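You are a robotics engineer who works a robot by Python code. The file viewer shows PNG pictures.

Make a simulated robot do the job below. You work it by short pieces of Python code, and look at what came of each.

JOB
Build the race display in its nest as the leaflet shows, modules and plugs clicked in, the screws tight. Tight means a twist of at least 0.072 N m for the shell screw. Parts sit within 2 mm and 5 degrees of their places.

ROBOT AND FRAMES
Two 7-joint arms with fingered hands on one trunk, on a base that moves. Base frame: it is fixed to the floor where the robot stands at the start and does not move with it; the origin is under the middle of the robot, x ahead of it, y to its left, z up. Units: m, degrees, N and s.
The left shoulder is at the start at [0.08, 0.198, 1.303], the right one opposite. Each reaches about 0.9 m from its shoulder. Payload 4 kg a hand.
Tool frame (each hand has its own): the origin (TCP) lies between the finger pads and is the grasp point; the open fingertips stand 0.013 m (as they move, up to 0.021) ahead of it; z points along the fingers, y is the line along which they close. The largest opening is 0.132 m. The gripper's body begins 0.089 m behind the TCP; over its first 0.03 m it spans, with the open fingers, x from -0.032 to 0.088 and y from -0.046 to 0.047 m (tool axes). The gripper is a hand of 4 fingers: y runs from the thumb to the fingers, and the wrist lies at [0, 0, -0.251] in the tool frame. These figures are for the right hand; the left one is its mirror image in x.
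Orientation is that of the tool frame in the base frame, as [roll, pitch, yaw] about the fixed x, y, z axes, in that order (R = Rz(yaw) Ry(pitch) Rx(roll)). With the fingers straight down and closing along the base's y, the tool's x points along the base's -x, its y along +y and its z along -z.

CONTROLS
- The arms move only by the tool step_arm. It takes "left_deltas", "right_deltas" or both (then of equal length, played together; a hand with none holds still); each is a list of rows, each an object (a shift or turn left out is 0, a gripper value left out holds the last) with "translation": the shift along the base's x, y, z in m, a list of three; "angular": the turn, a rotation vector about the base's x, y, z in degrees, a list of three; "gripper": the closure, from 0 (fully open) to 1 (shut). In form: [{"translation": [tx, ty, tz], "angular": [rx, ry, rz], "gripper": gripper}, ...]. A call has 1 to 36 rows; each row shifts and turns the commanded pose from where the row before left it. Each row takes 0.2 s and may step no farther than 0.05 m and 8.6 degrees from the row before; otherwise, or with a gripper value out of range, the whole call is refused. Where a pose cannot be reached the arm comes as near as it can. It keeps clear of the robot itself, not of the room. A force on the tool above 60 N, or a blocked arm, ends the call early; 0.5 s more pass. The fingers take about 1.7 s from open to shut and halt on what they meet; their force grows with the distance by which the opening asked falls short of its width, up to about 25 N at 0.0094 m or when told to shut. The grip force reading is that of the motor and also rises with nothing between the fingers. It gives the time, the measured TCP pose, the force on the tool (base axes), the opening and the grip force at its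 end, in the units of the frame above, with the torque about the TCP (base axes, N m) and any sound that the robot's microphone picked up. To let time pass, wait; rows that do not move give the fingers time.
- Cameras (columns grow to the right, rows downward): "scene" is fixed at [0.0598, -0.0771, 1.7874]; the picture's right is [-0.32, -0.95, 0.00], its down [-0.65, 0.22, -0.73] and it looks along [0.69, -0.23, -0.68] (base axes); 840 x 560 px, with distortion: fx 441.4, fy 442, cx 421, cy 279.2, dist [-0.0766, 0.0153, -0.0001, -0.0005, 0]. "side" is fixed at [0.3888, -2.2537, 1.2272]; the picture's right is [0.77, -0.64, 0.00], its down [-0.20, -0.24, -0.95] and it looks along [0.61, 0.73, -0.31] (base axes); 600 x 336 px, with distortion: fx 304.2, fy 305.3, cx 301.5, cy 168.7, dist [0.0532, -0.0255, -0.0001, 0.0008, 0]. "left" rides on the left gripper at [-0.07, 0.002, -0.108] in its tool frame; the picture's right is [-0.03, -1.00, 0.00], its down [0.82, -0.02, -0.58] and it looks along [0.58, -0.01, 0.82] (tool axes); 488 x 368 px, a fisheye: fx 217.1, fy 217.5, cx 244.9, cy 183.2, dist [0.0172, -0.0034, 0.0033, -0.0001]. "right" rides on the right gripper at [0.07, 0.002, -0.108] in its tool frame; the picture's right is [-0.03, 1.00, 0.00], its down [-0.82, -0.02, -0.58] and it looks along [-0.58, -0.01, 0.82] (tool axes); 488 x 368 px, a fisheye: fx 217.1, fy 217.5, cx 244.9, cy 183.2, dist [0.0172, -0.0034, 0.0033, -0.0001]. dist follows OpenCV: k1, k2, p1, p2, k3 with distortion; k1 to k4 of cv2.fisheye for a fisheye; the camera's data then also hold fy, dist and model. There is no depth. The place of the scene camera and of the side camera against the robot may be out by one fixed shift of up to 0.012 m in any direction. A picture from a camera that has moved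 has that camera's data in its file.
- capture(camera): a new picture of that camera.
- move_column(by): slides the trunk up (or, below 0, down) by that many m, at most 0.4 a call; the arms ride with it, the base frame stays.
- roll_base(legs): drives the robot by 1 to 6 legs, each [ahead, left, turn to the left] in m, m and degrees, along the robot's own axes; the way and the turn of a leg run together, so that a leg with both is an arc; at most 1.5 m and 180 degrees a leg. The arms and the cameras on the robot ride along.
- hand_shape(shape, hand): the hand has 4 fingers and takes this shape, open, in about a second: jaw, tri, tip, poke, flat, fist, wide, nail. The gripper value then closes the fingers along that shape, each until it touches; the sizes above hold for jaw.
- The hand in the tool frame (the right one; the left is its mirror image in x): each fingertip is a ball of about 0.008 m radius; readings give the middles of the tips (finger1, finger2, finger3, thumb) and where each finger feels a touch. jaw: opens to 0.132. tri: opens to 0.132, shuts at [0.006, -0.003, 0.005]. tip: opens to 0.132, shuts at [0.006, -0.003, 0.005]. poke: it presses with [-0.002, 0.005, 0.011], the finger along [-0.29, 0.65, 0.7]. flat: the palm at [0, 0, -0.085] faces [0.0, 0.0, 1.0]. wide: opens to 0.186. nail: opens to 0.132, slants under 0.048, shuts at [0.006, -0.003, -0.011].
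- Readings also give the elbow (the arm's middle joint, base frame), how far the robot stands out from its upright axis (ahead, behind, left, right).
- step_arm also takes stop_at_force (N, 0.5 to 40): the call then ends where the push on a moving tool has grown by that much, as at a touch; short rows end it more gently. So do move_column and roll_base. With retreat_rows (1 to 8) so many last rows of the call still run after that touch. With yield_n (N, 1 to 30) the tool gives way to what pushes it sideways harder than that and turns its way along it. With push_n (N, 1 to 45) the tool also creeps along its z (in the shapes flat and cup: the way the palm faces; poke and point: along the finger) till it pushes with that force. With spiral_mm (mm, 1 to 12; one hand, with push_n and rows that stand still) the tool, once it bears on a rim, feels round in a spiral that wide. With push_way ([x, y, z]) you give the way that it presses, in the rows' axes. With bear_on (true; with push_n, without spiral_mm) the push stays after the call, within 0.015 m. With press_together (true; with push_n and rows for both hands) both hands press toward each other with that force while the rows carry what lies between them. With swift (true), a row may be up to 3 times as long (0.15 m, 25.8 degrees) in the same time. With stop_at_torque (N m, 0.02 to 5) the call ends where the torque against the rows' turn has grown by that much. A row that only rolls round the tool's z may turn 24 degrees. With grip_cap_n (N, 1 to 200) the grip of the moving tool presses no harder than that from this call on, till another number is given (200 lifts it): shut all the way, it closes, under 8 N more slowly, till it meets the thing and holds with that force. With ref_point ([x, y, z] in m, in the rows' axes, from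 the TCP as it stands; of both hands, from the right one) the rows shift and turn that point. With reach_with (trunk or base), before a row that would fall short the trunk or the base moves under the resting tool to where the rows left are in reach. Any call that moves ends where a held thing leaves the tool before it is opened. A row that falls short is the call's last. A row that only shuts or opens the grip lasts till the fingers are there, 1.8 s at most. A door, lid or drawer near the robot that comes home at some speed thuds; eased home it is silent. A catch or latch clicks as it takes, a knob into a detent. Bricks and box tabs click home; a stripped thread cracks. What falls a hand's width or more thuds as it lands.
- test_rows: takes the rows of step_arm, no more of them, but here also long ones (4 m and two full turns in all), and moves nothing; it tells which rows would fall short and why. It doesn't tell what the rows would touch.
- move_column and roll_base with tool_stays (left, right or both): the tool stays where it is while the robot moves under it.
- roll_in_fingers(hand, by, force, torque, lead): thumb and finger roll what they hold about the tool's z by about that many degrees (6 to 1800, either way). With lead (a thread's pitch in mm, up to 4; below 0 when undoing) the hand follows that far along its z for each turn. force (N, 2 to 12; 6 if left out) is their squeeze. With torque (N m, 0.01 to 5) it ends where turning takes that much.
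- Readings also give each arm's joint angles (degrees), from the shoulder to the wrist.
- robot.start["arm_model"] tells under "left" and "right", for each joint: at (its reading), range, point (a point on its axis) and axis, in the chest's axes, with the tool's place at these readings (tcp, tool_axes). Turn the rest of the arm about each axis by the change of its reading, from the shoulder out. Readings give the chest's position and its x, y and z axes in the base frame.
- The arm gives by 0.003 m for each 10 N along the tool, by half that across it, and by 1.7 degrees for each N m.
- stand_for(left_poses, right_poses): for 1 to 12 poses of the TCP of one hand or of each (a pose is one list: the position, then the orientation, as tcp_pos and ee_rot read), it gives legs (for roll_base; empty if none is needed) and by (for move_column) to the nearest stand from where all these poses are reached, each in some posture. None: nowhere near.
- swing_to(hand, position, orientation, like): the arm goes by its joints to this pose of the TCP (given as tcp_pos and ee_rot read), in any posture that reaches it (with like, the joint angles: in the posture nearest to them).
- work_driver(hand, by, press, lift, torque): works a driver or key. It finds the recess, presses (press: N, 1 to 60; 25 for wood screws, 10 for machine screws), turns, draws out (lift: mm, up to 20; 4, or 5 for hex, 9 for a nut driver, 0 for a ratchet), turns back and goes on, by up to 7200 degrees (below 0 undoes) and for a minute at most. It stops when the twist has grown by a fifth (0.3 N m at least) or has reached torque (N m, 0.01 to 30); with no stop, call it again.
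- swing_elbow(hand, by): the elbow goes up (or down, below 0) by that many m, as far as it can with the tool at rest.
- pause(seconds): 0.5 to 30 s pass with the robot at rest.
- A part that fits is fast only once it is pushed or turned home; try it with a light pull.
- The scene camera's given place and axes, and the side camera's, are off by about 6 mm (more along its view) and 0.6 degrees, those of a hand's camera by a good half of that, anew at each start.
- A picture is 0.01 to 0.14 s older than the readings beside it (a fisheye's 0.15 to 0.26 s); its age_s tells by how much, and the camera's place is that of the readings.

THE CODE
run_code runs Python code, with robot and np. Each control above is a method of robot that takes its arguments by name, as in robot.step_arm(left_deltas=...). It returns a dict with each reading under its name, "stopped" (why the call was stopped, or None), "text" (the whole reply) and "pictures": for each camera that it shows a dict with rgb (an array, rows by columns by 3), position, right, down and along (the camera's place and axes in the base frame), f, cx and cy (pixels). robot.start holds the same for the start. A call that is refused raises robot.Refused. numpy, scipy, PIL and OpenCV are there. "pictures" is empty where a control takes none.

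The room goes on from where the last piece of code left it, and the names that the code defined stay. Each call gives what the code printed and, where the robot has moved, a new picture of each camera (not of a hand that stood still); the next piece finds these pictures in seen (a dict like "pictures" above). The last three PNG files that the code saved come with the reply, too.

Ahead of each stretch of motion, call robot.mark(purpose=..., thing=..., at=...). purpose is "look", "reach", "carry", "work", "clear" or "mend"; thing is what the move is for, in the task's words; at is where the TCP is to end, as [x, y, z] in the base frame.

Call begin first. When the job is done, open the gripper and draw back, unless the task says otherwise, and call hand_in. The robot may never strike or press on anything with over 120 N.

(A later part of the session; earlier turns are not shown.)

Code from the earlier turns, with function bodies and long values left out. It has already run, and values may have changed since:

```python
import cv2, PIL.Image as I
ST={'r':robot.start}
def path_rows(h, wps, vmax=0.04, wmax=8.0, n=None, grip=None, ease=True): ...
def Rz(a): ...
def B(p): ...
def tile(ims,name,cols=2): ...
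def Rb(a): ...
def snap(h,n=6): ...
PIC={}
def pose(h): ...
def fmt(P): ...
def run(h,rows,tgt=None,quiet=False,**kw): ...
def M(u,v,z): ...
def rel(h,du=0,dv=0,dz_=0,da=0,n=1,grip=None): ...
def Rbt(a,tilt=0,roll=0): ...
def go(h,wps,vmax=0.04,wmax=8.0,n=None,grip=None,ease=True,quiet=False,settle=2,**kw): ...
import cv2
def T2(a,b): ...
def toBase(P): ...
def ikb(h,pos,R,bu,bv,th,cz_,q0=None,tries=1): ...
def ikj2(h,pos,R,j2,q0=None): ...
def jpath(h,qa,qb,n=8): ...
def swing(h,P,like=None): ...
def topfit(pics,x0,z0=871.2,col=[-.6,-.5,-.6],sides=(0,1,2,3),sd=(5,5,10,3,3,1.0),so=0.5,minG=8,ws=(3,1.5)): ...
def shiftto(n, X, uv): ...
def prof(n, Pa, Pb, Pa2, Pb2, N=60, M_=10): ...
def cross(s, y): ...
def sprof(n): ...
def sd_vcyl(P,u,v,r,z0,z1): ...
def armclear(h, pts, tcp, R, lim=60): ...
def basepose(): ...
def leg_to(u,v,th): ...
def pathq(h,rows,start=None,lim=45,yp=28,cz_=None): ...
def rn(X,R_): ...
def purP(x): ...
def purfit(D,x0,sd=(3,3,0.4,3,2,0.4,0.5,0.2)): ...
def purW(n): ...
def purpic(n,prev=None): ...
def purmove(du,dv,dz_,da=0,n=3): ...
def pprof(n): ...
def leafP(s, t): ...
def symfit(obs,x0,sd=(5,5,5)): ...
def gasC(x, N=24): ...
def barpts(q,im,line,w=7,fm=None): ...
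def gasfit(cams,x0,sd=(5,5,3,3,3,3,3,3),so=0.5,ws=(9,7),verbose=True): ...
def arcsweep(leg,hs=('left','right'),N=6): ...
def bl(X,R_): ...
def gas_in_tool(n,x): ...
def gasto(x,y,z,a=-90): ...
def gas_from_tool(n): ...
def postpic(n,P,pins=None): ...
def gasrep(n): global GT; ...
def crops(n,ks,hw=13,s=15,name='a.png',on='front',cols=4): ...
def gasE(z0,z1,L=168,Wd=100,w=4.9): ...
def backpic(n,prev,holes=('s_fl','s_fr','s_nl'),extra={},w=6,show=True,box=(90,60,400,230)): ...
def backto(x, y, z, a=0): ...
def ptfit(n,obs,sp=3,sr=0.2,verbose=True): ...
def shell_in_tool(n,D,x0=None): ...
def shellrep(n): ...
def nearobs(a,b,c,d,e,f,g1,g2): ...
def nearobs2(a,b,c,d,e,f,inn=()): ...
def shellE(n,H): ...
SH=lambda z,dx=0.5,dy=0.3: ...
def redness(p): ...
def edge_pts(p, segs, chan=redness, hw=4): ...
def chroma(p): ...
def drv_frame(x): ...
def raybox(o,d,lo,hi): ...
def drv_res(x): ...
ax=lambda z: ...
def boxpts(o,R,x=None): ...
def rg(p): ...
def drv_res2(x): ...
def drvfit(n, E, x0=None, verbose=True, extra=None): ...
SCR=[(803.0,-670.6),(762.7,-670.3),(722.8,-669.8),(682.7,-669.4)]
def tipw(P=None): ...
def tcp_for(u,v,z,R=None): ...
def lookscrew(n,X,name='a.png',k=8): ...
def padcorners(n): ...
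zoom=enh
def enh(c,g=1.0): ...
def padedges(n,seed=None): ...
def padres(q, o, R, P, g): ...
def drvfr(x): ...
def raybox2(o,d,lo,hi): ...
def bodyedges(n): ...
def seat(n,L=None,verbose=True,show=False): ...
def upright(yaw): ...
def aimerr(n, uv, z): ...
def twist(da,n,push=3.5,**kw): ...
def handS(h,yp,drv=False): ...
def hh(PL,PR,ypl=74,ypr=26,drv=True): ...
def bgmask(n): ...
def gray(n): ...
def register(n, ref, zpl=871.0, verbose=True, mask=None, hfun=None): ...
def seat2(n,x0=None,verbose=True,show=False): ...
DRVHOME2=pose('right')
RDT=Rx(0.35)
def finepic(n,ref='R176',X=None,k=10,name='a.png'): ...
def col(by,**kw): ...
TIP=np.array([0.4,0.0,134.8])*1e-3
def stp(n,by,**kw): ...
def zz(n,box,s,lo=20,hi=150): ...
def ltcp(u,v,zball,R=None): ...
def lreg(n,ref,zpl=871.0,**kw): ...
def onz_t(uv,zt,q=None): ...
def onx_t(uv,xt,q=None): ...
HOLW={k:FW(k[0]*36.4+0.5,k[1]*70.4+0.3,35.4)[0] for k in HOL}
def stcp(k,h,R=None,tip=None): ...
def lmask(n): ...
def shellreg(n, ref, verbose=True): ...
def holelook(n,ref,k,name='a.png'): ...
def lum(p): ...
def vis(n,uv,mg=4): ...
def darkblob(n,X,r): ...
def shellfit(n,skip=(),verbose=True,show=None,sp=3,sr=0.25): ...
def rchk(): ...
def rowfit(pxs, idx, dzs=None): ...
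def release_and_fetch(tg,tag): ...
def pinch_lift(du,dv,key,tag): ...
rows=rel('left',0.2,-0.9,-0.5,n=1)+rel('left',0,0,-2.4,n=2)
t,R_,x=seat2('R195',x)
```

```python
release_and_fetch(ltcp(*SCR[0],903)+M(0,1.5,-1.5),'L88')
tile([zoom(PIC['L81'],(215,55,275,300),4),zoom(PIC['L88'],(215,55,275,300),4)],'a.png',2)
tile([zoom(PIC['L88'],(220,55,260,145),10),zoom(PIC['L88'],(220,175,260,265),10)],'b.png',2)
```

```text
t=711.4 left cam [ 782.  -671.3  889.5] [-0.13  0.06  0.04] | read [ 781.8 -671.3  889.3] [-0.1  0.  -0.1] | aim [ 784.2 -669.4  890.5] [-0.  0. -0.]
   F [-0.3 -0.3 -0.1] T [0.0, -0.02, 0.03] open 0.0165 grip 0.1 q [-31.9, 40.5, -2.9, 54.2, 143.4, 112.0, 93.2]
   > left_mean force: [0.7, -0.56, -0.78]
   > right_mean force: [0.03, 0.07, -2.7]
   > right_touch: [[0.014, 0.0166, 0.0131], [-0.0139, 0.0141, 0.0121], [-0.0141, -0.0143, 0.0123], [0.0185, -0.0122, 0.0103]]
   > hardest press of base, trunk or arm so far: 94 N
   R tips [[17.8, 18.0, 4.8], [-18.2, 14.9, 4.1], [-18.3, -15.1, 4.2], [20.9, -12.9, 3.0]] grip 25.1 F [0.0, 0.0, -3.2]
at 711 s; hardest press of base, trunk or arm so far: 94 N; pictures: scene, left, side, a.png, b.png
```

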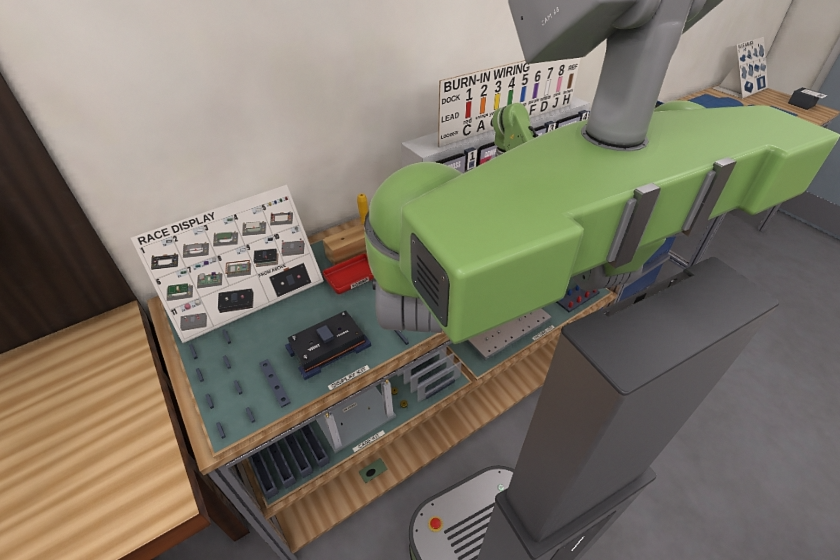

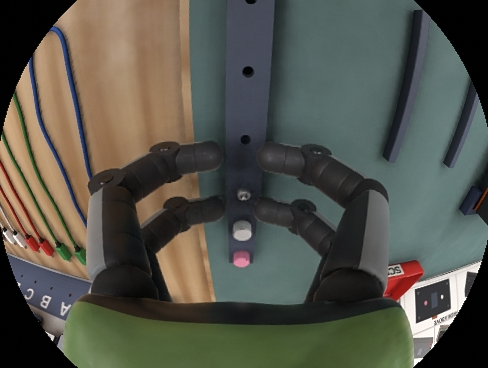

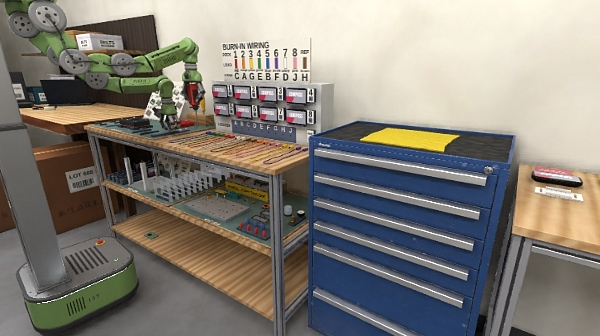

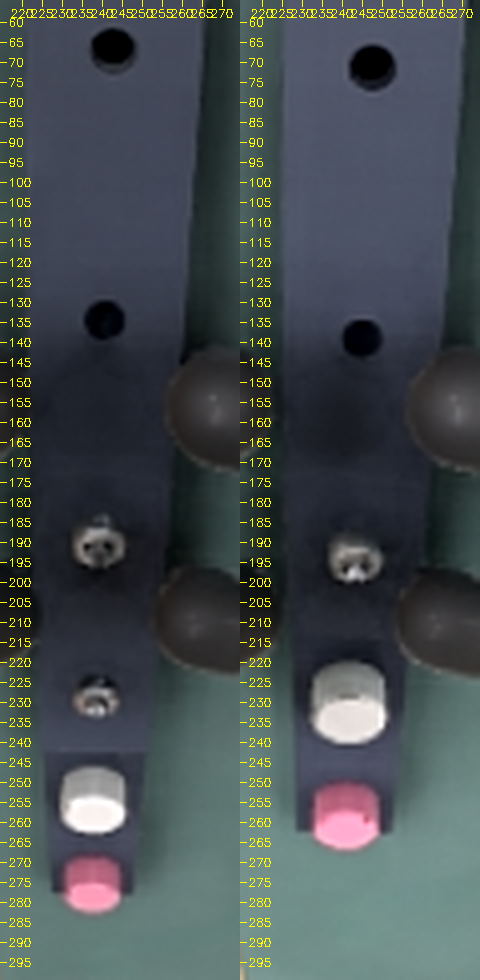

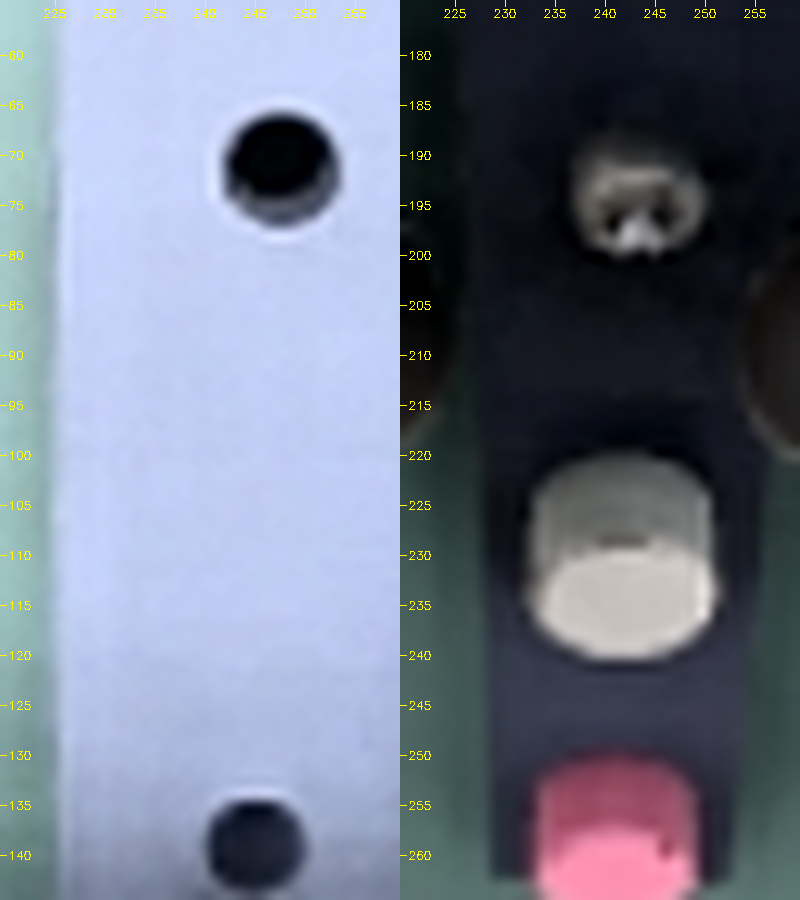

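```python
f=rowfit([(247.7,71.3),(245,139.1),(243.3,195.2)],[-2,-1,0],[2.5,2.5,0]); print(f)
hx,hy,hz=f[0]
du=hx-19.8; dv=-(hy-0.0)*0.8; dz=-(hz+5.3-1.2)
print(du,dv,dz)
if abs(du)<3 and abs(dv)<3 and -17<dz<-8:
    rows=rel('left',du,dv,dz*0.4,n=1,grip=0.9)+rel('left',0,0,dz*0.4,n=1,grip=0.91)+rel('left',0,0,dz*0.2,n=1)+rel('left',n=2)
    r=run('left',rows); PIC['L89']=snap('left',6)
    tile([zoom(PIC['L82'],(215,175,265,255),10),zoom(PIC['L89'],(215,175,265,255),10)],'a.png',2)
```

```text
(array([21.7, -2.4,  6.5]), np.float64(0.42), array([-0.1, -0.1,  0.2,  0.3, -0.1, -0.2]))
1.8999999999999986 1.92 -10.600000000000001
t=713.2 left cam [ 783.6 -667.8  880.1] [-0.11  0.05  0.  ] | read [ 785.6 -668.1  879.5] [-0.2 -0.1 -0.1]
   F [-0.3 -0.1 -0.3] T [0.02, -0.01, 0.0] open 0.0122 grip 0.2 q [-31.4, 41.0, -3.9, 52.6, 145.0, 108.9, 94.2]
   > left_mean force: [0.09, 0.1, -0.23]
   > right_mean force: [0.21, 0.36, -3.04]
   > right_touch: [[0.0145, 0.0171, 0.0128], [-0.0139, 0.0142, 0.0125], [-0.0141, -0.0136, 0.0118], [0.0181, -0.013, 0.0102]]
   > hardest press of base, trunk or arm so far: 94 N
at 713 s; hardest press of base, trunk or arm so far: 94 N; pictures: scene, left, side, a.png
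```

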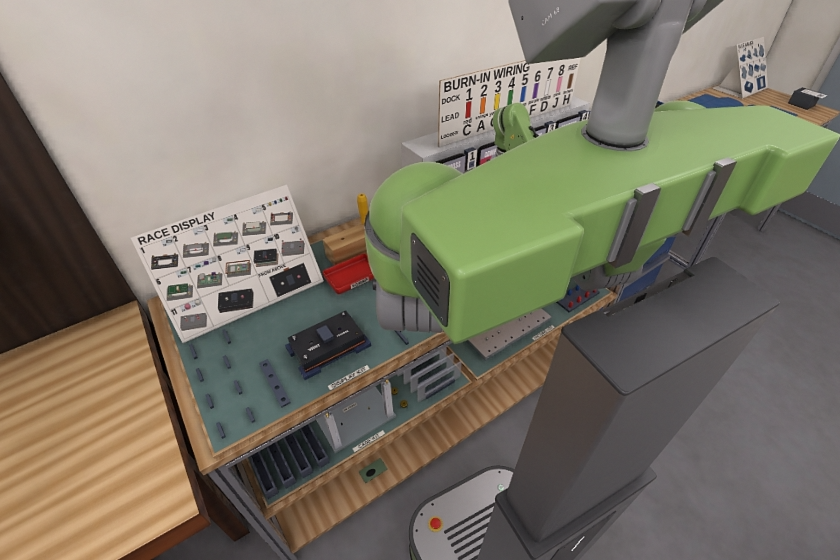

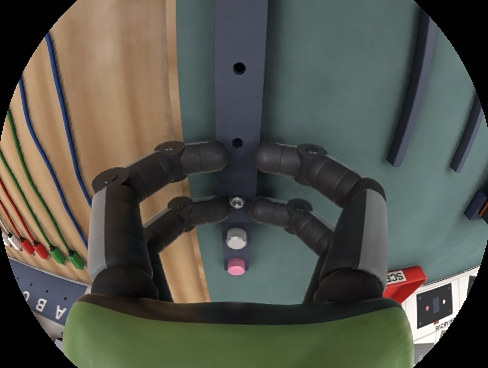

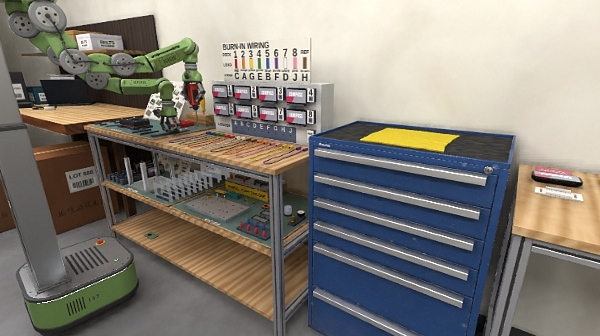

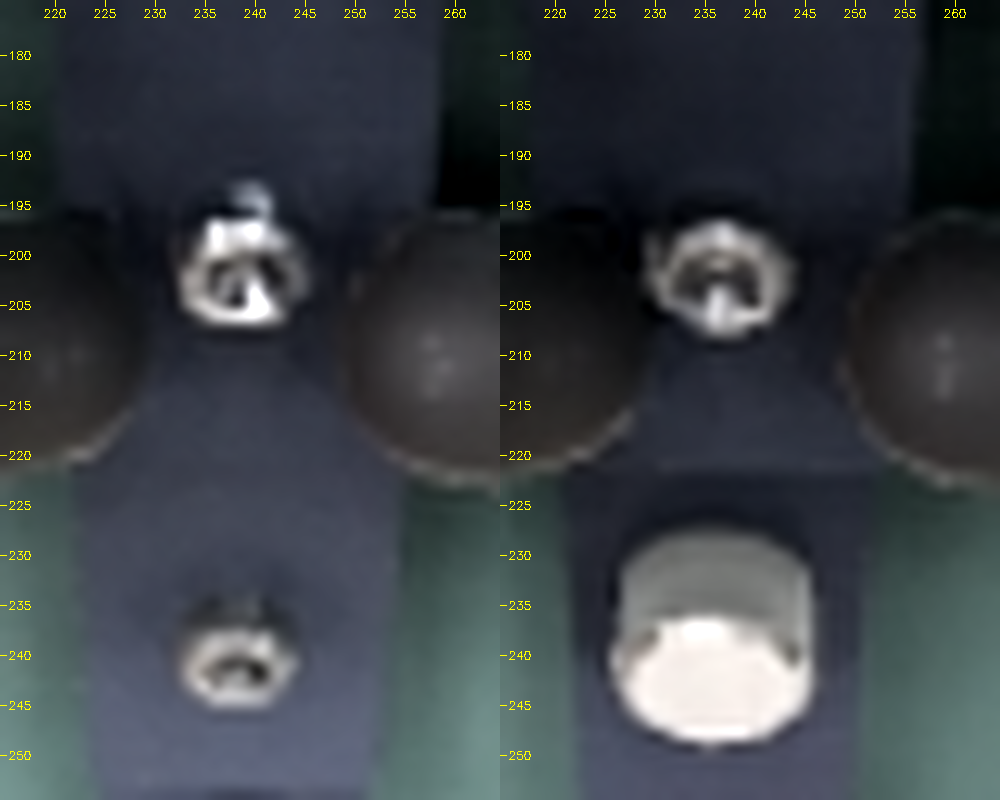

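```python
pinch_lift(-0.3,-1.3,(-1,-1),'L90')
tile([zoom(PIC['L71'],(215,160,265,230),10),zoom(PIC['L90'],(215,160,265,230),10)],'a.png',2)
```

```text
t=714.7 left cam [ 785.  -670.1  877.8] [-0.11 -0.05 -0.05] | read [ 785.6 -668.7  878.4] [-0.1 -0.2 -0.1]
   F [0.1 0.4 3.2] T [-0.02, -0.03, 0.01] open 0.0016 grip 1.5 q [-31.5, 41.4, -4.1, 52.1, 145.3, 108.2, 94.6]
   > left_touch: [-, [0.0167, 0.0062, -0.0064], [0.0169, -0.005, -0.0054], -]
   > right_touch: [[0.0136, 0.0162, 0.0127], [-0.0136, 0.0134, 0.012], [-0.0129, -0.014, 0.0121], [0.0176, -0.0137, 0.0097]]
   > hardest press of base, trunk or arm so far: 94 N
[[-17.4, 7.1, -10.5], [18.3, 10.7, -11.8], [17.5, -9.2, -10.7], [-18.0, -7.6, -11.4]]
gap 19.9
t=716.1 left cam [ 785.2 -668.8  900.1] [-0.04  0.17  0.04] | read [ 785.4 -670.1  900.4] [-0.2 -0.1 -0.1]
   F [-0.3  0.1  0.7] T [-0.01, -0.01, 0.0] open 0.0016 grip 4.7 q [-31.6, 40.1, -1.7, 55.1, 142.3, 114.1, 91.6]
   > left_mean force: [-0.1, 0.01, 0.1]
   > left_touch: [-, [0.0172, 0.0052, -0.0042], [0.0154, -0.0037, -0.0045], -]
   > right_mean force: [-0.18, -0.35, -3.6]
   > right_touch: [[0.0137, 0.0158, 0.013], [-0.0139, 0.0135, 0.0119], [-0.0136, -0.0142, 0.0119], [0.0179, -0.0126, 0.0093]]
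   > hardest press of base, trunk or arm so far: 94 N
   R tips [[17.8, 18.0, 4.8], [-18.2, 14.9, 4.1], [-18.3, -15.1, 4.2], [20.9, -12.9, 3.0]] grip 25.3 F [-0.8, 0.2, -3.0]
at 716 s; hardest press of base, trunk or arm so far: 94 N; pictures: scene, left, side, a.png
```

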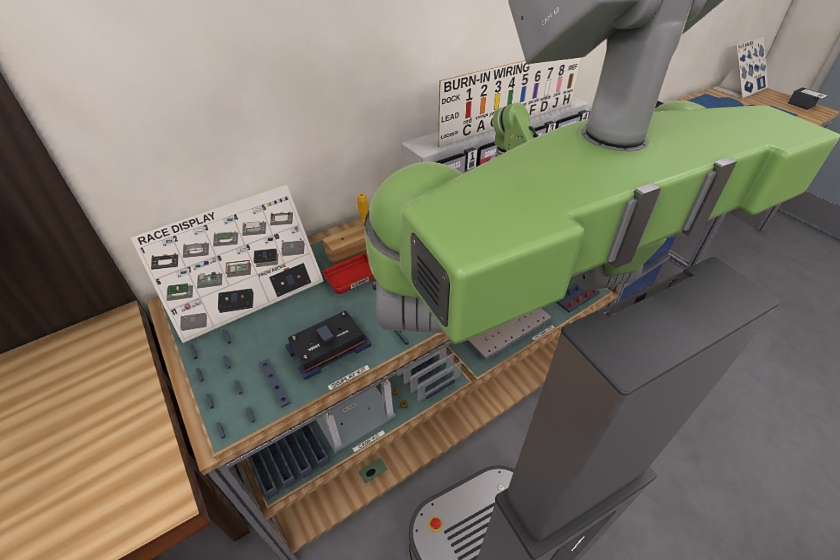

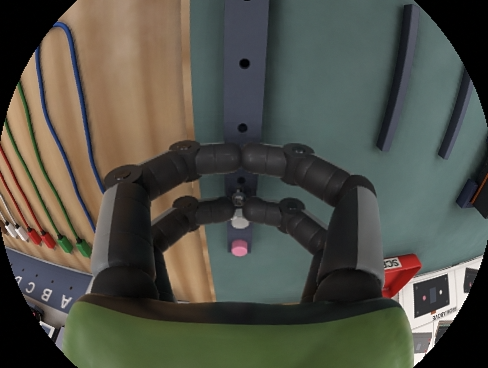

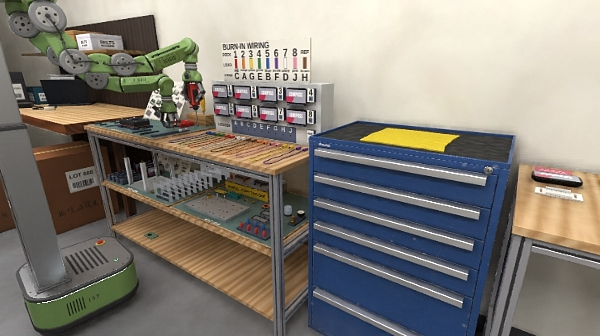

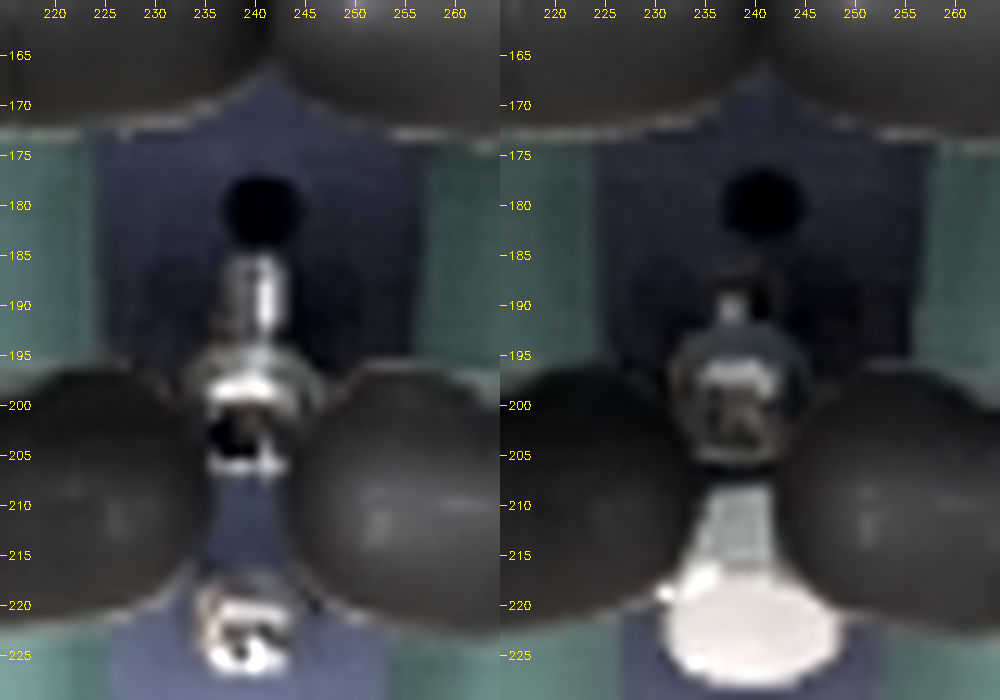

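```python
tg=stcp((-1,-1),5,tip=np.array([16.5,0,9.2])*1e-3)+M(-0.5,0.5,0); p,R=pose('left')
r=go('left',[(M(778,-640,946),Rb(0)),(M(728,-420,950),None),(tg+[0,0,0.012],None),(tg,None)],settle=2)
rchk()
PIC['L91']=snap('left',6)
tile([zoom(PIC['L78'],(215,160,265,230),10,0,110),zoom(PIC['L91'],(215,160,265,230),10,0,110),zoom(PIC['L91'],(215,215,265,285),10)],'a.png',3)
```

```text
t=719.4 left cam [ 722.3 -376.4  927.9] [-0.13  0.08 -0.05] | read [ 723.4 -375.3  928.3] [-0.2 -0.1 -0.1] | aim [ 723.  -375.   931.2] [ 0.  0. -0.]
   F [-0.1 -0.6  0.6] T [-0.01, -0.01, -0.04] open 0.0016 grip 5.0 q [-0.8, -6.0, 24.4, 94.8, 119.0, 149.1, 37.5]
   > left_mean force: [0.21, 0.18, -0.01]
   > left_touch: [-, [0.0169, 0.0055, -0.0044], [0.0156, -0.0037, -0.004], -]
   > right_mean force: [-0.34, -0.17, -3.16]
   > right_touch: [[0.0147, 0.0173, 0.0133], [-0.0146, 0.0144, 0.0116], [-0.0139, -0.0138, 0.0123], [0.0179, -0.0131, 0.0096]]
   > hardest press of base, trunk or arm so far: 94 N
   R tips [[17.8, 18.0, 4.8], [-18.2, 14.9, 4.1], [-18.3, -15.1, 4.2], [20.9, -12.9, 3.0]] grip 24.9 F [-0.5, -0.2, -3.0]
at 719 s; hardest press of base, trunk or arm so far: 94 N; pictures: scene, left, side, a.png
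```

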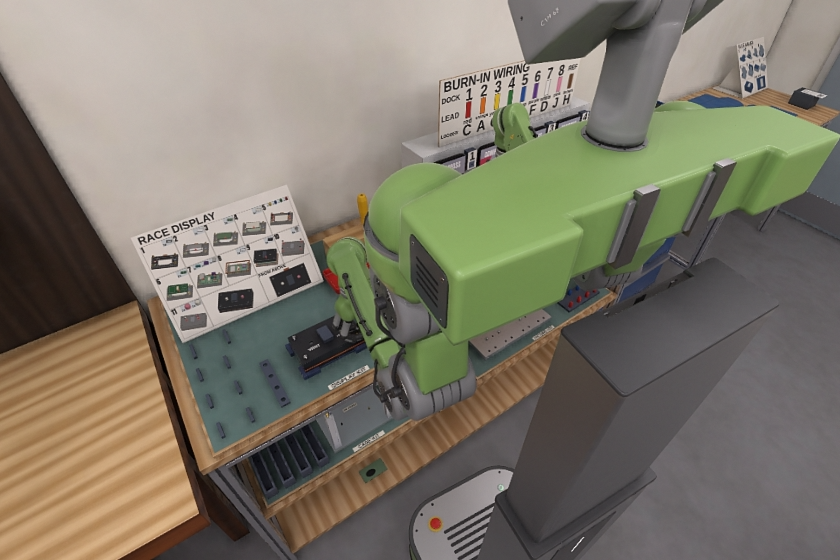

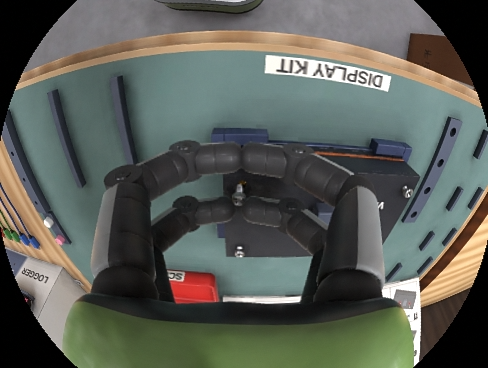

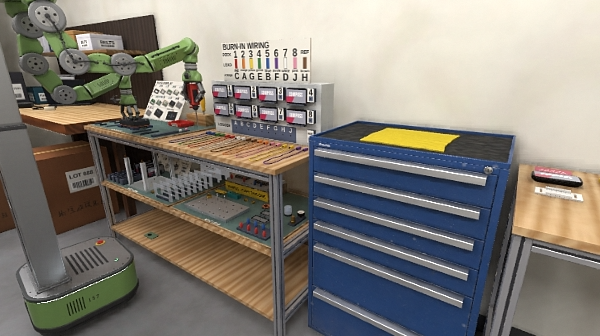

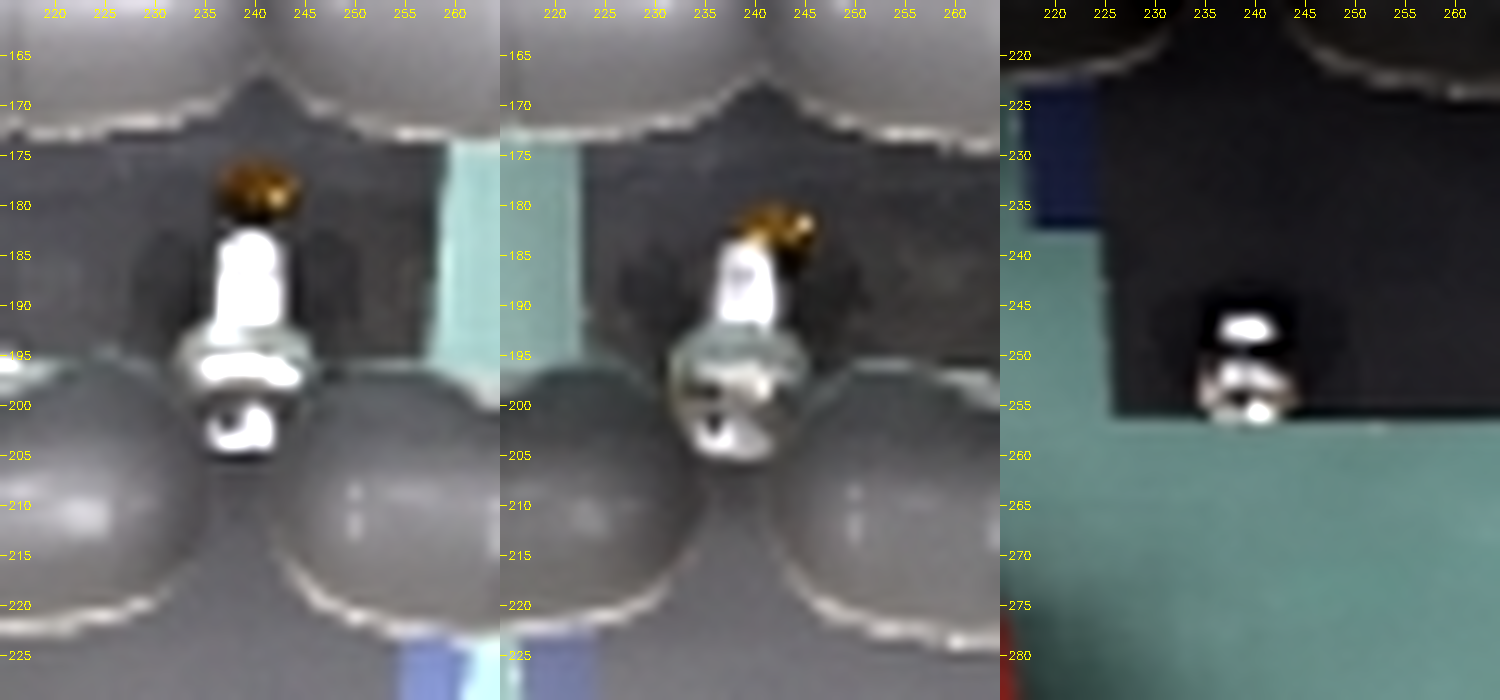

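```python
r=run('left',rel('left',-0.2,1.5,-1.5,n=2)+rel('left',n=2))
PIC['L92']=snap('left',6)
tile([zoom(PIC['L85'],(220,165,265,215),14,0,110),zoom(PIC['L92'],(220,165,265,215),14,0,110)],'a.png',2)
```

```text
t=720.4 left cam [ 722.4 -374.   927.6] [-0.09  0.09 -0.09] | read [ 722.9 -373.7  926.9] [-0.1 -0.1 -0.2]
   F [ 0.9 -1.3  0.2] T [0.03, 0.0, -0.04] open 0.0016 grip 4.9 q [-0.4, -5.9, 24.1, 94.9, 119.4, 148.7, 37.5]
   > left_mean force: [0.01, -0.13, -0.13]
   > left_touch: [-, [0.0172, 0.0059, -0.0037], [0.016, -0.0035, -0.0039], -]
   > right_mean force: [-0.05, -0.32, -3.82]
   > right_touch: [[0.0145, 0.0168, 0.013], [-0.0142, 0.0137, 0.0125], [-0.0134, -0.0136, 0.0118], [0.0186, -0.0135, 0.0099]]
   > hardest press of base, trunk or arm so far: 94 N
at 720 s; hardest press of base, trunk or arm so far: 94 N; pictures: scene, side, a.png
```

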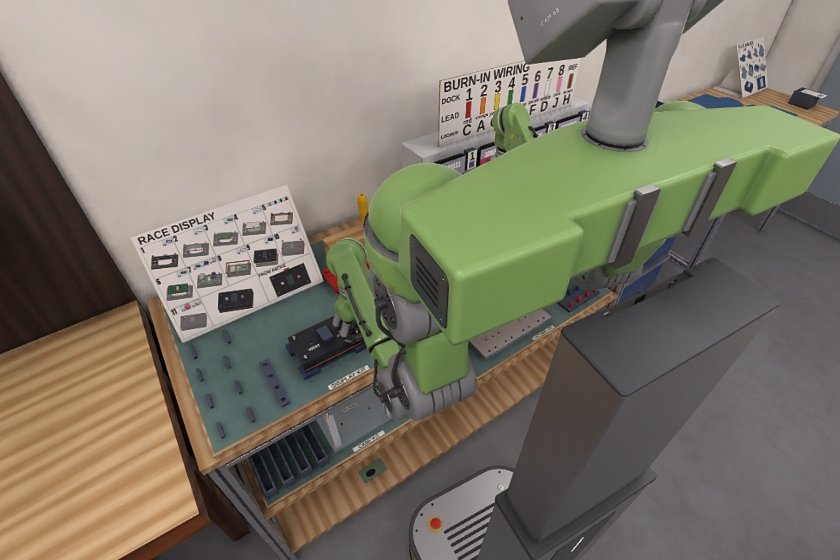

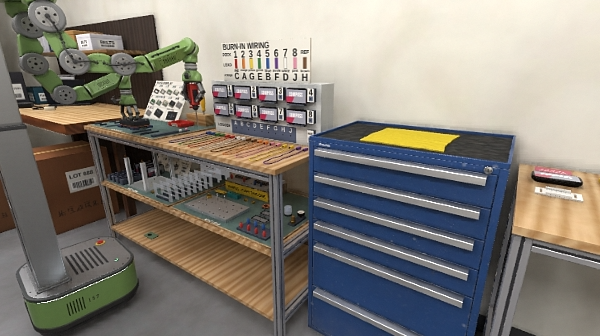

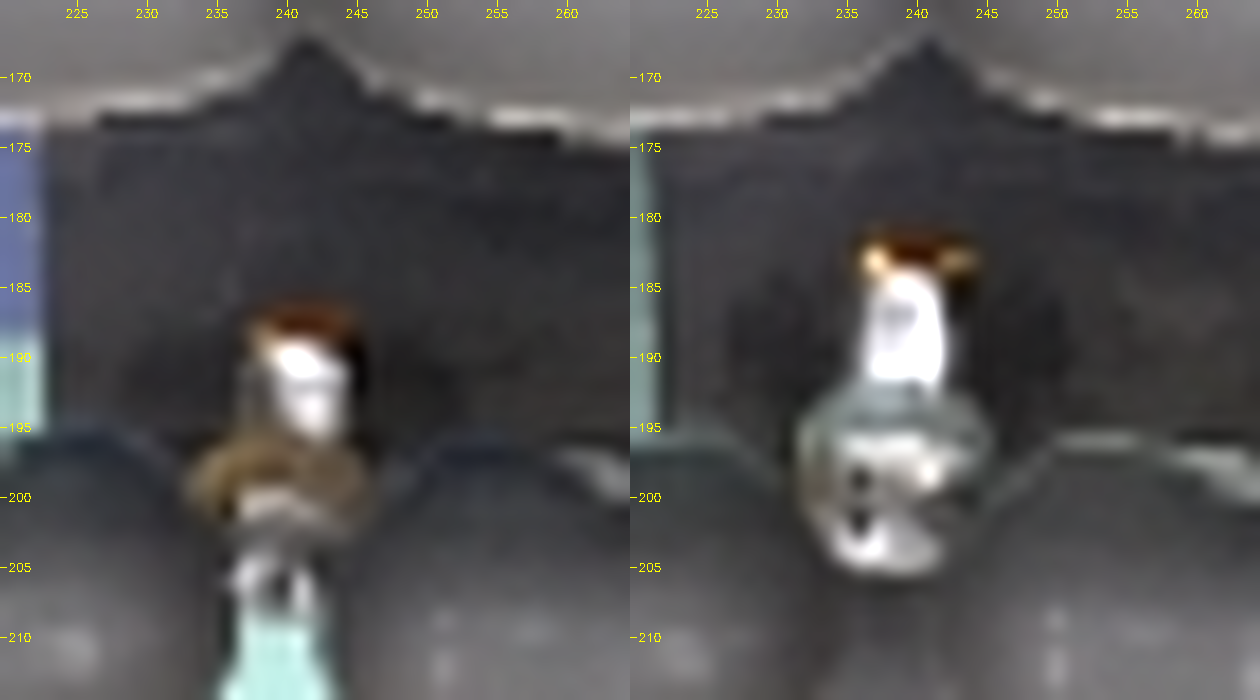

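```python
rows=rel('left',0,0.2,-2,n=2)+rel('left',0,0,-5.5,n=4)+rel('left',n=2)
r=run('left',rows); rchk()
PIC['L93']=snap('left',6)
tile([zoom(PIC['L80'],(220,165,265,215),14),zoom(PIC['L93'],(220,165,265,215),14)],'a.png',2)
```

```text
t=722.1 left cam [ 722.1 -373.9  920.3] [-0.16  0.04  0.01] | read [ 723.3 -373.8  921.1] [-0.1 -0.1 -0.1]
   F [0.2 1.  0.8] T [0.0, -0.03, 0.0] open 0.0016 grip 5.3 q [-0.5, -5.4, 22.6, 95.1, 121.1, 146.5, 39.3]
   > left_mean force: [-0.54, 0.23, 0.12]
   > left_touch: [-, [0.0162, 0.0047, -0.0045], [0.0161, -0.0038, -0.0039], -]
   > right_mean force: [-0.33, -0.03, -3.17]
   > right_touch: [[0.014, 0.0172, 0.0127], [-0.0141, 0.0149, 0.0124], [-0.0144, -0.0141, 0.012], [0.0185, -0.013, 0.0099]]
   > hardest press of base, trunk or arm so far: 94 N
   R tips [[17.8, 18.0, 4.8], [-18.2, 14.9, 4.1], [-18.3, -15.1, 4.2], [20.9, -12.9, 3.0]] grip 25.1 F [0.5, 0.4, -3.5]
at 722 s; hardest press of base, trunk or arm so far: 94 N; pictures: scene, left, side, a.png
```

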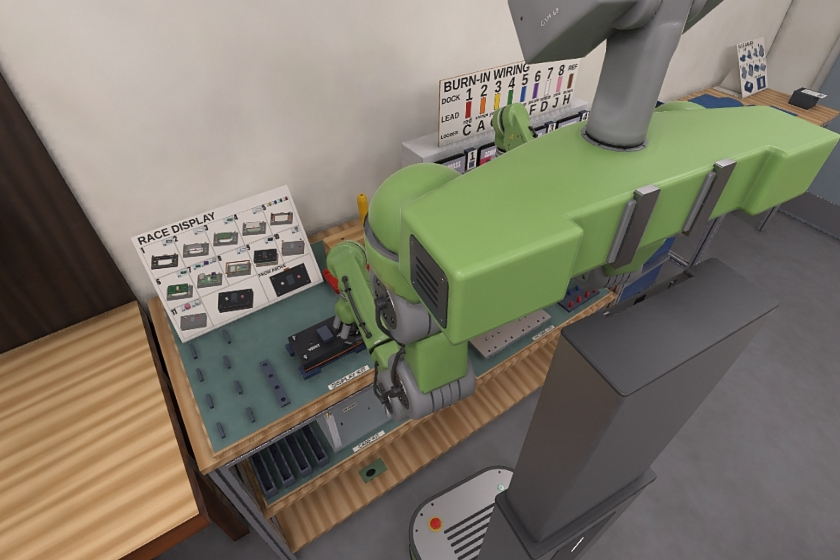

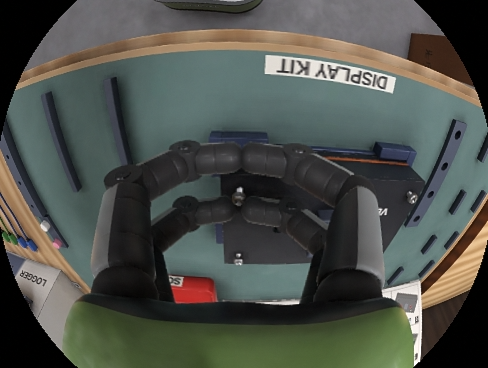

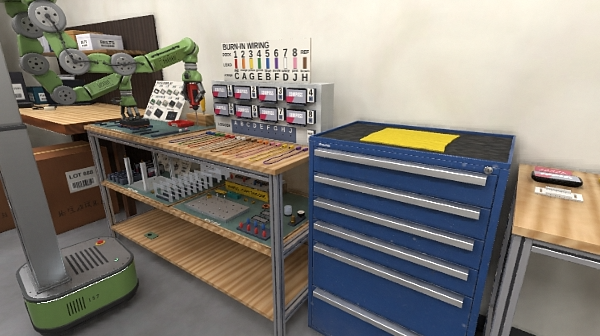

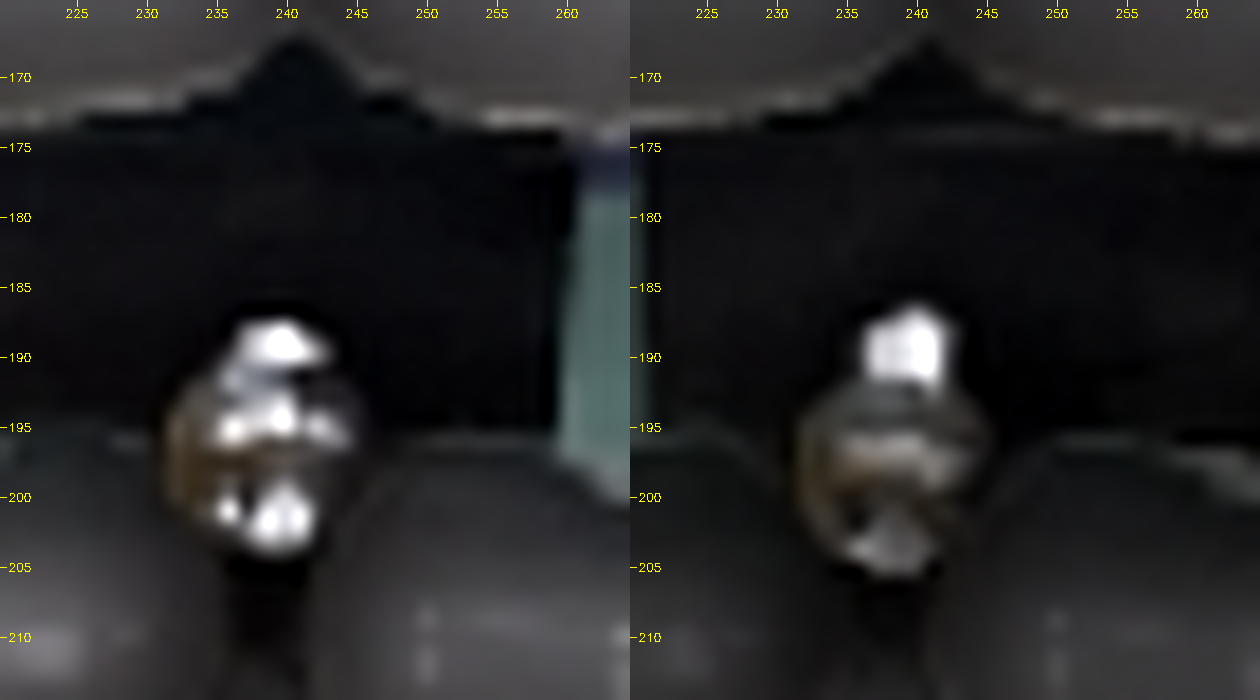

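```python
print(TIP,RDT,DRVHOME2)
for n in ['L60','L61','L62','L63','L64','L65','L66']:
    if n in PIC: p=PIC[n]; print(n,fmt((p['tcp'],p['Rt'])))
```

```text
[0.0004 0.     0.1348] [[ 1.      0.      0.    ]
 [ 0.      1.     -0.0061]
 [ 0.      0.0061  1.    ]] (array([ 1.1794, -0.2009,  1.0113]), array([[-0.476 , -0.8794,  0.002 ],
       [-0.8791,  0.4759,  0.0279],
       [-0.0255,  0.0116, -0.9996]]))
L60 [ 778.7 -304.5  929.7] [-0.22  0.13  0.44]
L61 [775.8 -74.4 962.1] [-89.99 -10.24  -0.44]
L62 [776.8 -78.5 962.5] [-90.06 -10.27  -0.34]
L63 [776.8 -78.5 962.5] [-90.06 -10.27  -0.34]
L64 [772.5 -72.5 963.1] [-90.02 -10.25  -0.32]
L65 [772.5 -72.5 963.1] [-90.02 -10.25  -0.32]
L66 [ 714.  -174.1  956.6] [-84.74 -10.32  -0.03]
at 722 s; hardest press of base, trunk or arm so far: 94 N; pictures: none, as the robot has not moved
```

```python
PIC['R196']=snap('right',8); t,R_,x=seat2('R196',x); TIP=t.copy(); RDT=R_@Rz(-x[5]); print(np.round(RDT,3))
q0=ST['r']['right_joint angles']
def evalstand(bu,bv,th,yaw=225,cz=1406):
    out=[]; ch=(bu+4.8*np.cos(np.radians(th)),bv+4.8*np.sin(np.radians(th)))
    R=upright(yaw)
    for k in [(-1,-1),(1,-1),(1,1),(-1,1)]:
        X=B(HOLW[k])*1000; q,e,pts=ikb('right',tcp_for(X[0],X[1],925,R),R,ch[0],ch[1],th,cz,q0=q0); print('  hole',k,q,e)
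    R=upright(221)
    for z in (880,950):
        q,e,pts=ikb('right',tcp_for(1079.6,-516.2,z,R),R,ch[0],ch[1],th,cz,q0=q0); print('  block',z,q,e)
    for nm,(u,v,z) in (('white',(842.7+18,-670.2,878)),('pink',(882+18,-671,878)),('h+',(776.6+18,-266,915)),('h-',(776.6+18,-345.5,915))):
        q,e,pts=ikb('right',M(u,v,z),Rb(180),ch[0],ch[1],th,cz,q0=q0); print('  ',nm,q,e)
for s in ((345,-399,15),(345,-450,15),(345,-480,15)):
    print(s); evalstand(*s)
print(basepose(), fmt(pose('right')))
```

```text
R196 [  1.14   0.87 -85.34   1.31   2.56 -40.66] med res 0.22 tip [  4.2  -5.2 135.6] px [237.1 102.8]
[[ 1.     0.001  0.023]
 [-0.     0.999 -0.045]
 [-0.023  0.045  0.999]]
(345, -399, 15)
  hole (-1, -1) [-19, -43, 94, 66, 115, 157, 12] 0.0
  hole (1, -1) [-13, -24, 88, 52, 118, 154, 9] 0.0
  hole (1, 1) [-28, 1, 74, 37, 126, 144, 32] 0.0
  hole (-1, 1) [-35, -14, 82, 47, 121, 150, 34] 0.0
  block 880 [11, 58, 0, 41, 140, 123, 11] 0.0
  block 950 [11, 53, 23, 27, 135, 131, 6] 0.0
   white [30, -10, 42, 67, 138, 123, 33] 0.0
   pink [29, 0, 38, 60, 139, 120, 35] 0.0
   h+ [-28, 2, 35, 67, 132, 131, 86] 0.0
   h- [-20, -9, 38, 78, 129, 136, 74] 0.0
(345, -450, 15)
  hole (-1, -1) [-26, -34, 91, 59, 116, 156, 20] 0.0
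  hole (1, -1) [-19, -16, 84, 47, 120, 152, 17] 0.0
  hole (1, 1) [-32, 12, 65, 32, 129, 139, 40] 0.0
  hole (-1, 1) [-39, -2, 75, 39, 125, 145, 42] 0.0
  block 880 [6, 60, -1, 37, 142, 119, 17] 0.0
  block 950 [6, 56, 20, 27, 137, 129, 12] 0.0
   white [23, -11, 41, 69, 137, 124, 39] 0.0
   pink [22, -3, 39, 61, 139, 120, 42] 0.0
   h+ [-33, 10, 33, 58, 135, 126, 93] 0.0
   h- [-26, -2, 37, 71, 131, 133, 81] 0.0
(345, -480, 15)
  hole (-1, -1) [-29, -27, 88, 55, 117, 155, 25] 0.0
  hole (1, -1) [-22, -11, 81, 44, 121, 150, 22] 0.0
  hole (1, 1) [-34, 21, 55, 35, 129, 139, 42] 0.0
  hole (-1, 1) [-41, 6, 71, 34, 128, 141, 48] 0.0
  block 880 [4, 63, -2, 32, 145, 115, 22] 0.0
  block 950 [4, 59, 16, 27, 138, 127, 16] 0.0
   white [18, -12, 41, 70, 137, 124, 44] 0.0
   pink [18, -3, 39, 62, 139, 121, 46] 0.0
   h+ [-35, 16, 30, 53, 138, 123, 98] 0.0
   h- [-29, 2, 35, 67, 132, 131, 86] 0.0
(np.float64(252.37283303484443), np.float64(-504.2990711333569), -7.9) [ 796.4 -894.8 1070. ] [-143.74   -0.12   -0.27]
at 722 s; hardest press of base, trunk or arm so far: 94 N; pictures: none, as the robot has not moved
```

```python
I.fromarray(cv2.resize(PIC['L65']['rgb'],None,fx=2,fy=2,interpolation=cv2.INTER_CUBIC)).save('a.png')
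NEW=(341,-452,15); leg=leg_to(*NEW); print(leg)
u0,v0,t0=basepose()
def preride(P,R):
    d=Rz(-NEW[2])@(np.array(P,float)-[NEW[0],NEW[1],0]); q=Rz(t0)@d+[u0,v0,0]; return M(*q),Rz(t0-NEW[2])@R
WATCH=((775,-85,965),Rbt(-90,-10,0) if Rbt.__code__.co_argcount==3 else Rbt(-90,-10))
print(fmt((M(*WATCH[0]),WATCH[1])))
PL=preride(*WATCH); Rr=upright(222); X=B(HOLW[(1,-1)])*1000; PR=preride(B(tcp_for(X[0],X[1],950,Rr))*1000,Rr)
print(fmt(PL),fmt(PR),hh(PL,PR))
```

```text
[0.09230862137609137, 0.047023325846779256, 22.9]
[775. -85. 965.] [-90. -10.  -0.]
[ 795.  -335.1  965. ] [-112.9  -10.     0. ] [ 717.9 -618.5 1085.7] [-160.93    1.3    -2.56] (212.5, [0.0, 0.0, -130.0], [-18.0, 48.0, -42.0])
at 722 s; hardest press of base, trunk or arm so far: 94 N; pictures: a.png
```

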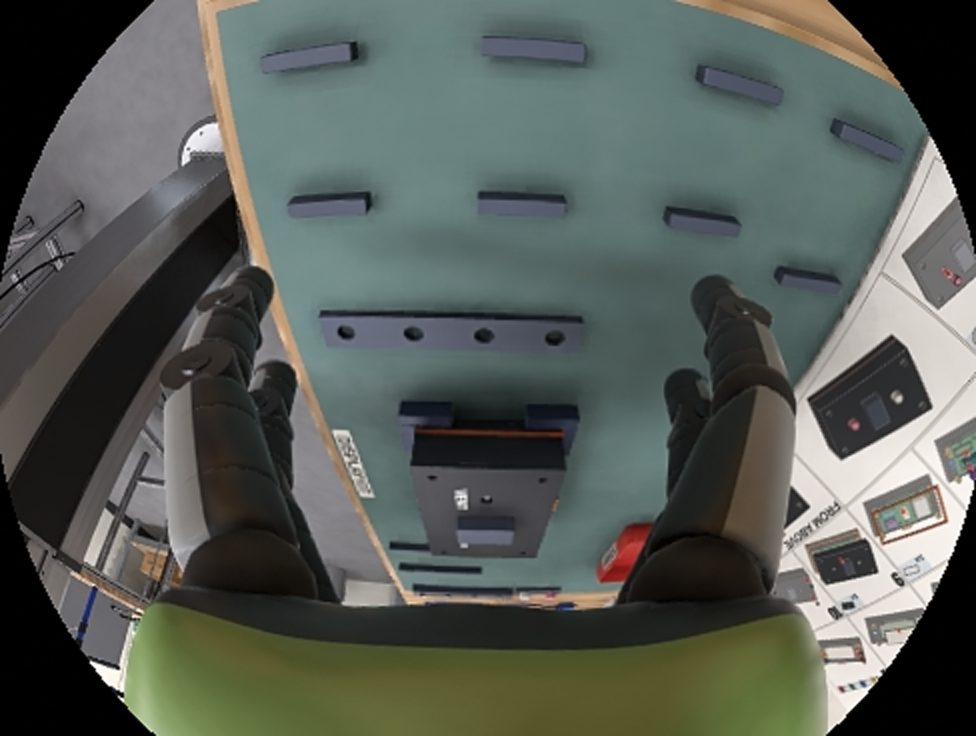

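```python
WATCH=((778,-120,962),Rbt(-90,-18,0))
for k in [(1,1),(-1,1)]:
    X=B(HOLW[k])*1000; print(k,hh((M(*WATCH[0]),WATCH[1]),(tcp_for(X[0],X[1],917,Rr),Rr)))
print(ikb('left',M(*WATCH[0]),WATCH[1],NEW[0]+4.6,NEW[1]+1.2,15,1406))
PL=preride(*WATCH); print(fmt(PL))
p,R=pose('left')
rowsL=path_rows('left',[(p+[0,0,0.03],None),(M(760,-360,965),Rbt(-35,-6,0)),PL],grip=0.3)
pathq('left',rowsL,yp=60)
rowsR=path_rows('right',[PR]); pathq('right',rowsR)
print(len(rowsL),len(rowsR))
print(robot.test_rows(left_deltas=rowsL)['text'])
print(robot.test_rows(right_deltas=rowsR)['text'])
```

```text
(1, 1) (53.2, [0.0, 0.0, -130.0], [-18.0, 48.0, -42.0])
(-1, 1) (60.9, [26.0, 38.0, -97.0], [-18.0, 41.0, -20.0])
([11, -3, 58, 48, 142, 141, -76], np.float64(0.0), array([[ 368, -240, 1506],
       [ 368, -240, 1406],
       [ 361, -244, 1239],
       [ 503, -175, 1171],
       [ 595, -130, 1156],
       [ 778,  -42, 1201],
       [ 778,  -64, 1134]]))
[ 784.1 -368.5  962. ] [-112.9  -18.     0. ]
   0 [722, -374, 939] [-1, -19, 52, 76, 127, 139, 45] 0.0
   3 [744, -366, 959] [2, -21, 58, 72, 131, 135, 26] 0.0
   6 [762, -361, 965] [5, -19, 60, 68, 137, 132, 4] 0.0
   9 [769, -363, 964] [8, -13, 53, 70, 139, 137, -23] 0.0
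   12 [776, -366, 963] [10, -8, 52, 64, 141, 140, -48] 0.0
   15 [783, -368, 962] [11, -4, 56, 51, 142, 141, -72] 0.0
   16 [784, -369, 962] [11, -3, 57, 48, 142, 141, -76] 0.0
arm {} hand {'pin': (31.5, 0, 0), 'guide': (34.1, 0, 0), 'stack': (23.9, 0, 0), 'lip': (24.2, 0, 0), 'floor': (35.1, 0, 0), 'back': (-0.4, 0, 0), 'board': (19.3, 0, 0), 'conn': (17.4, 0, 0), 'walls': (20.6, 0, 0), 'teal': (16.9, 0, 0), 'silver': (30.8, 0, 0), 'purple': (40.6, 9, 0), 'post': (38.5, 15, 0)}
   0 [791, -878, 1071] [11, 15, 67, 26, 126, 140, -18] 0.0
   3 [762, -774, 1077] [1, -2, 81, 34, 121, 149, -8] 0.0
   6 [733, -670, 1083] [-12, -12, 88, 40, 118, 153, 8] 0.0
   8 [718, -618, 1086] [-19, -15, 89, 42, 118, 154, 18] 0.0
arm {} hand {}
17 9
every row is in reach
left fingertips at the last pose, as now bent (base frame): [[0.852, -0.116, 0.969], [0.844, -0.15, 0.979], [0.863, -0.152, 0.979], [0.865, -0.117, 0.969]]
every row is in reach
right fingertips at the last pose, as now bent (base frame): [[0.834, -0.392, 1.082], [0.865, -0.374, 1.083], [0.883, -0.398, 1.082], [0.85, -0.419, 1.082]]
at 722 s; hardest press of base, trunk or arm so far: 94 N; pictures: scene, side
```

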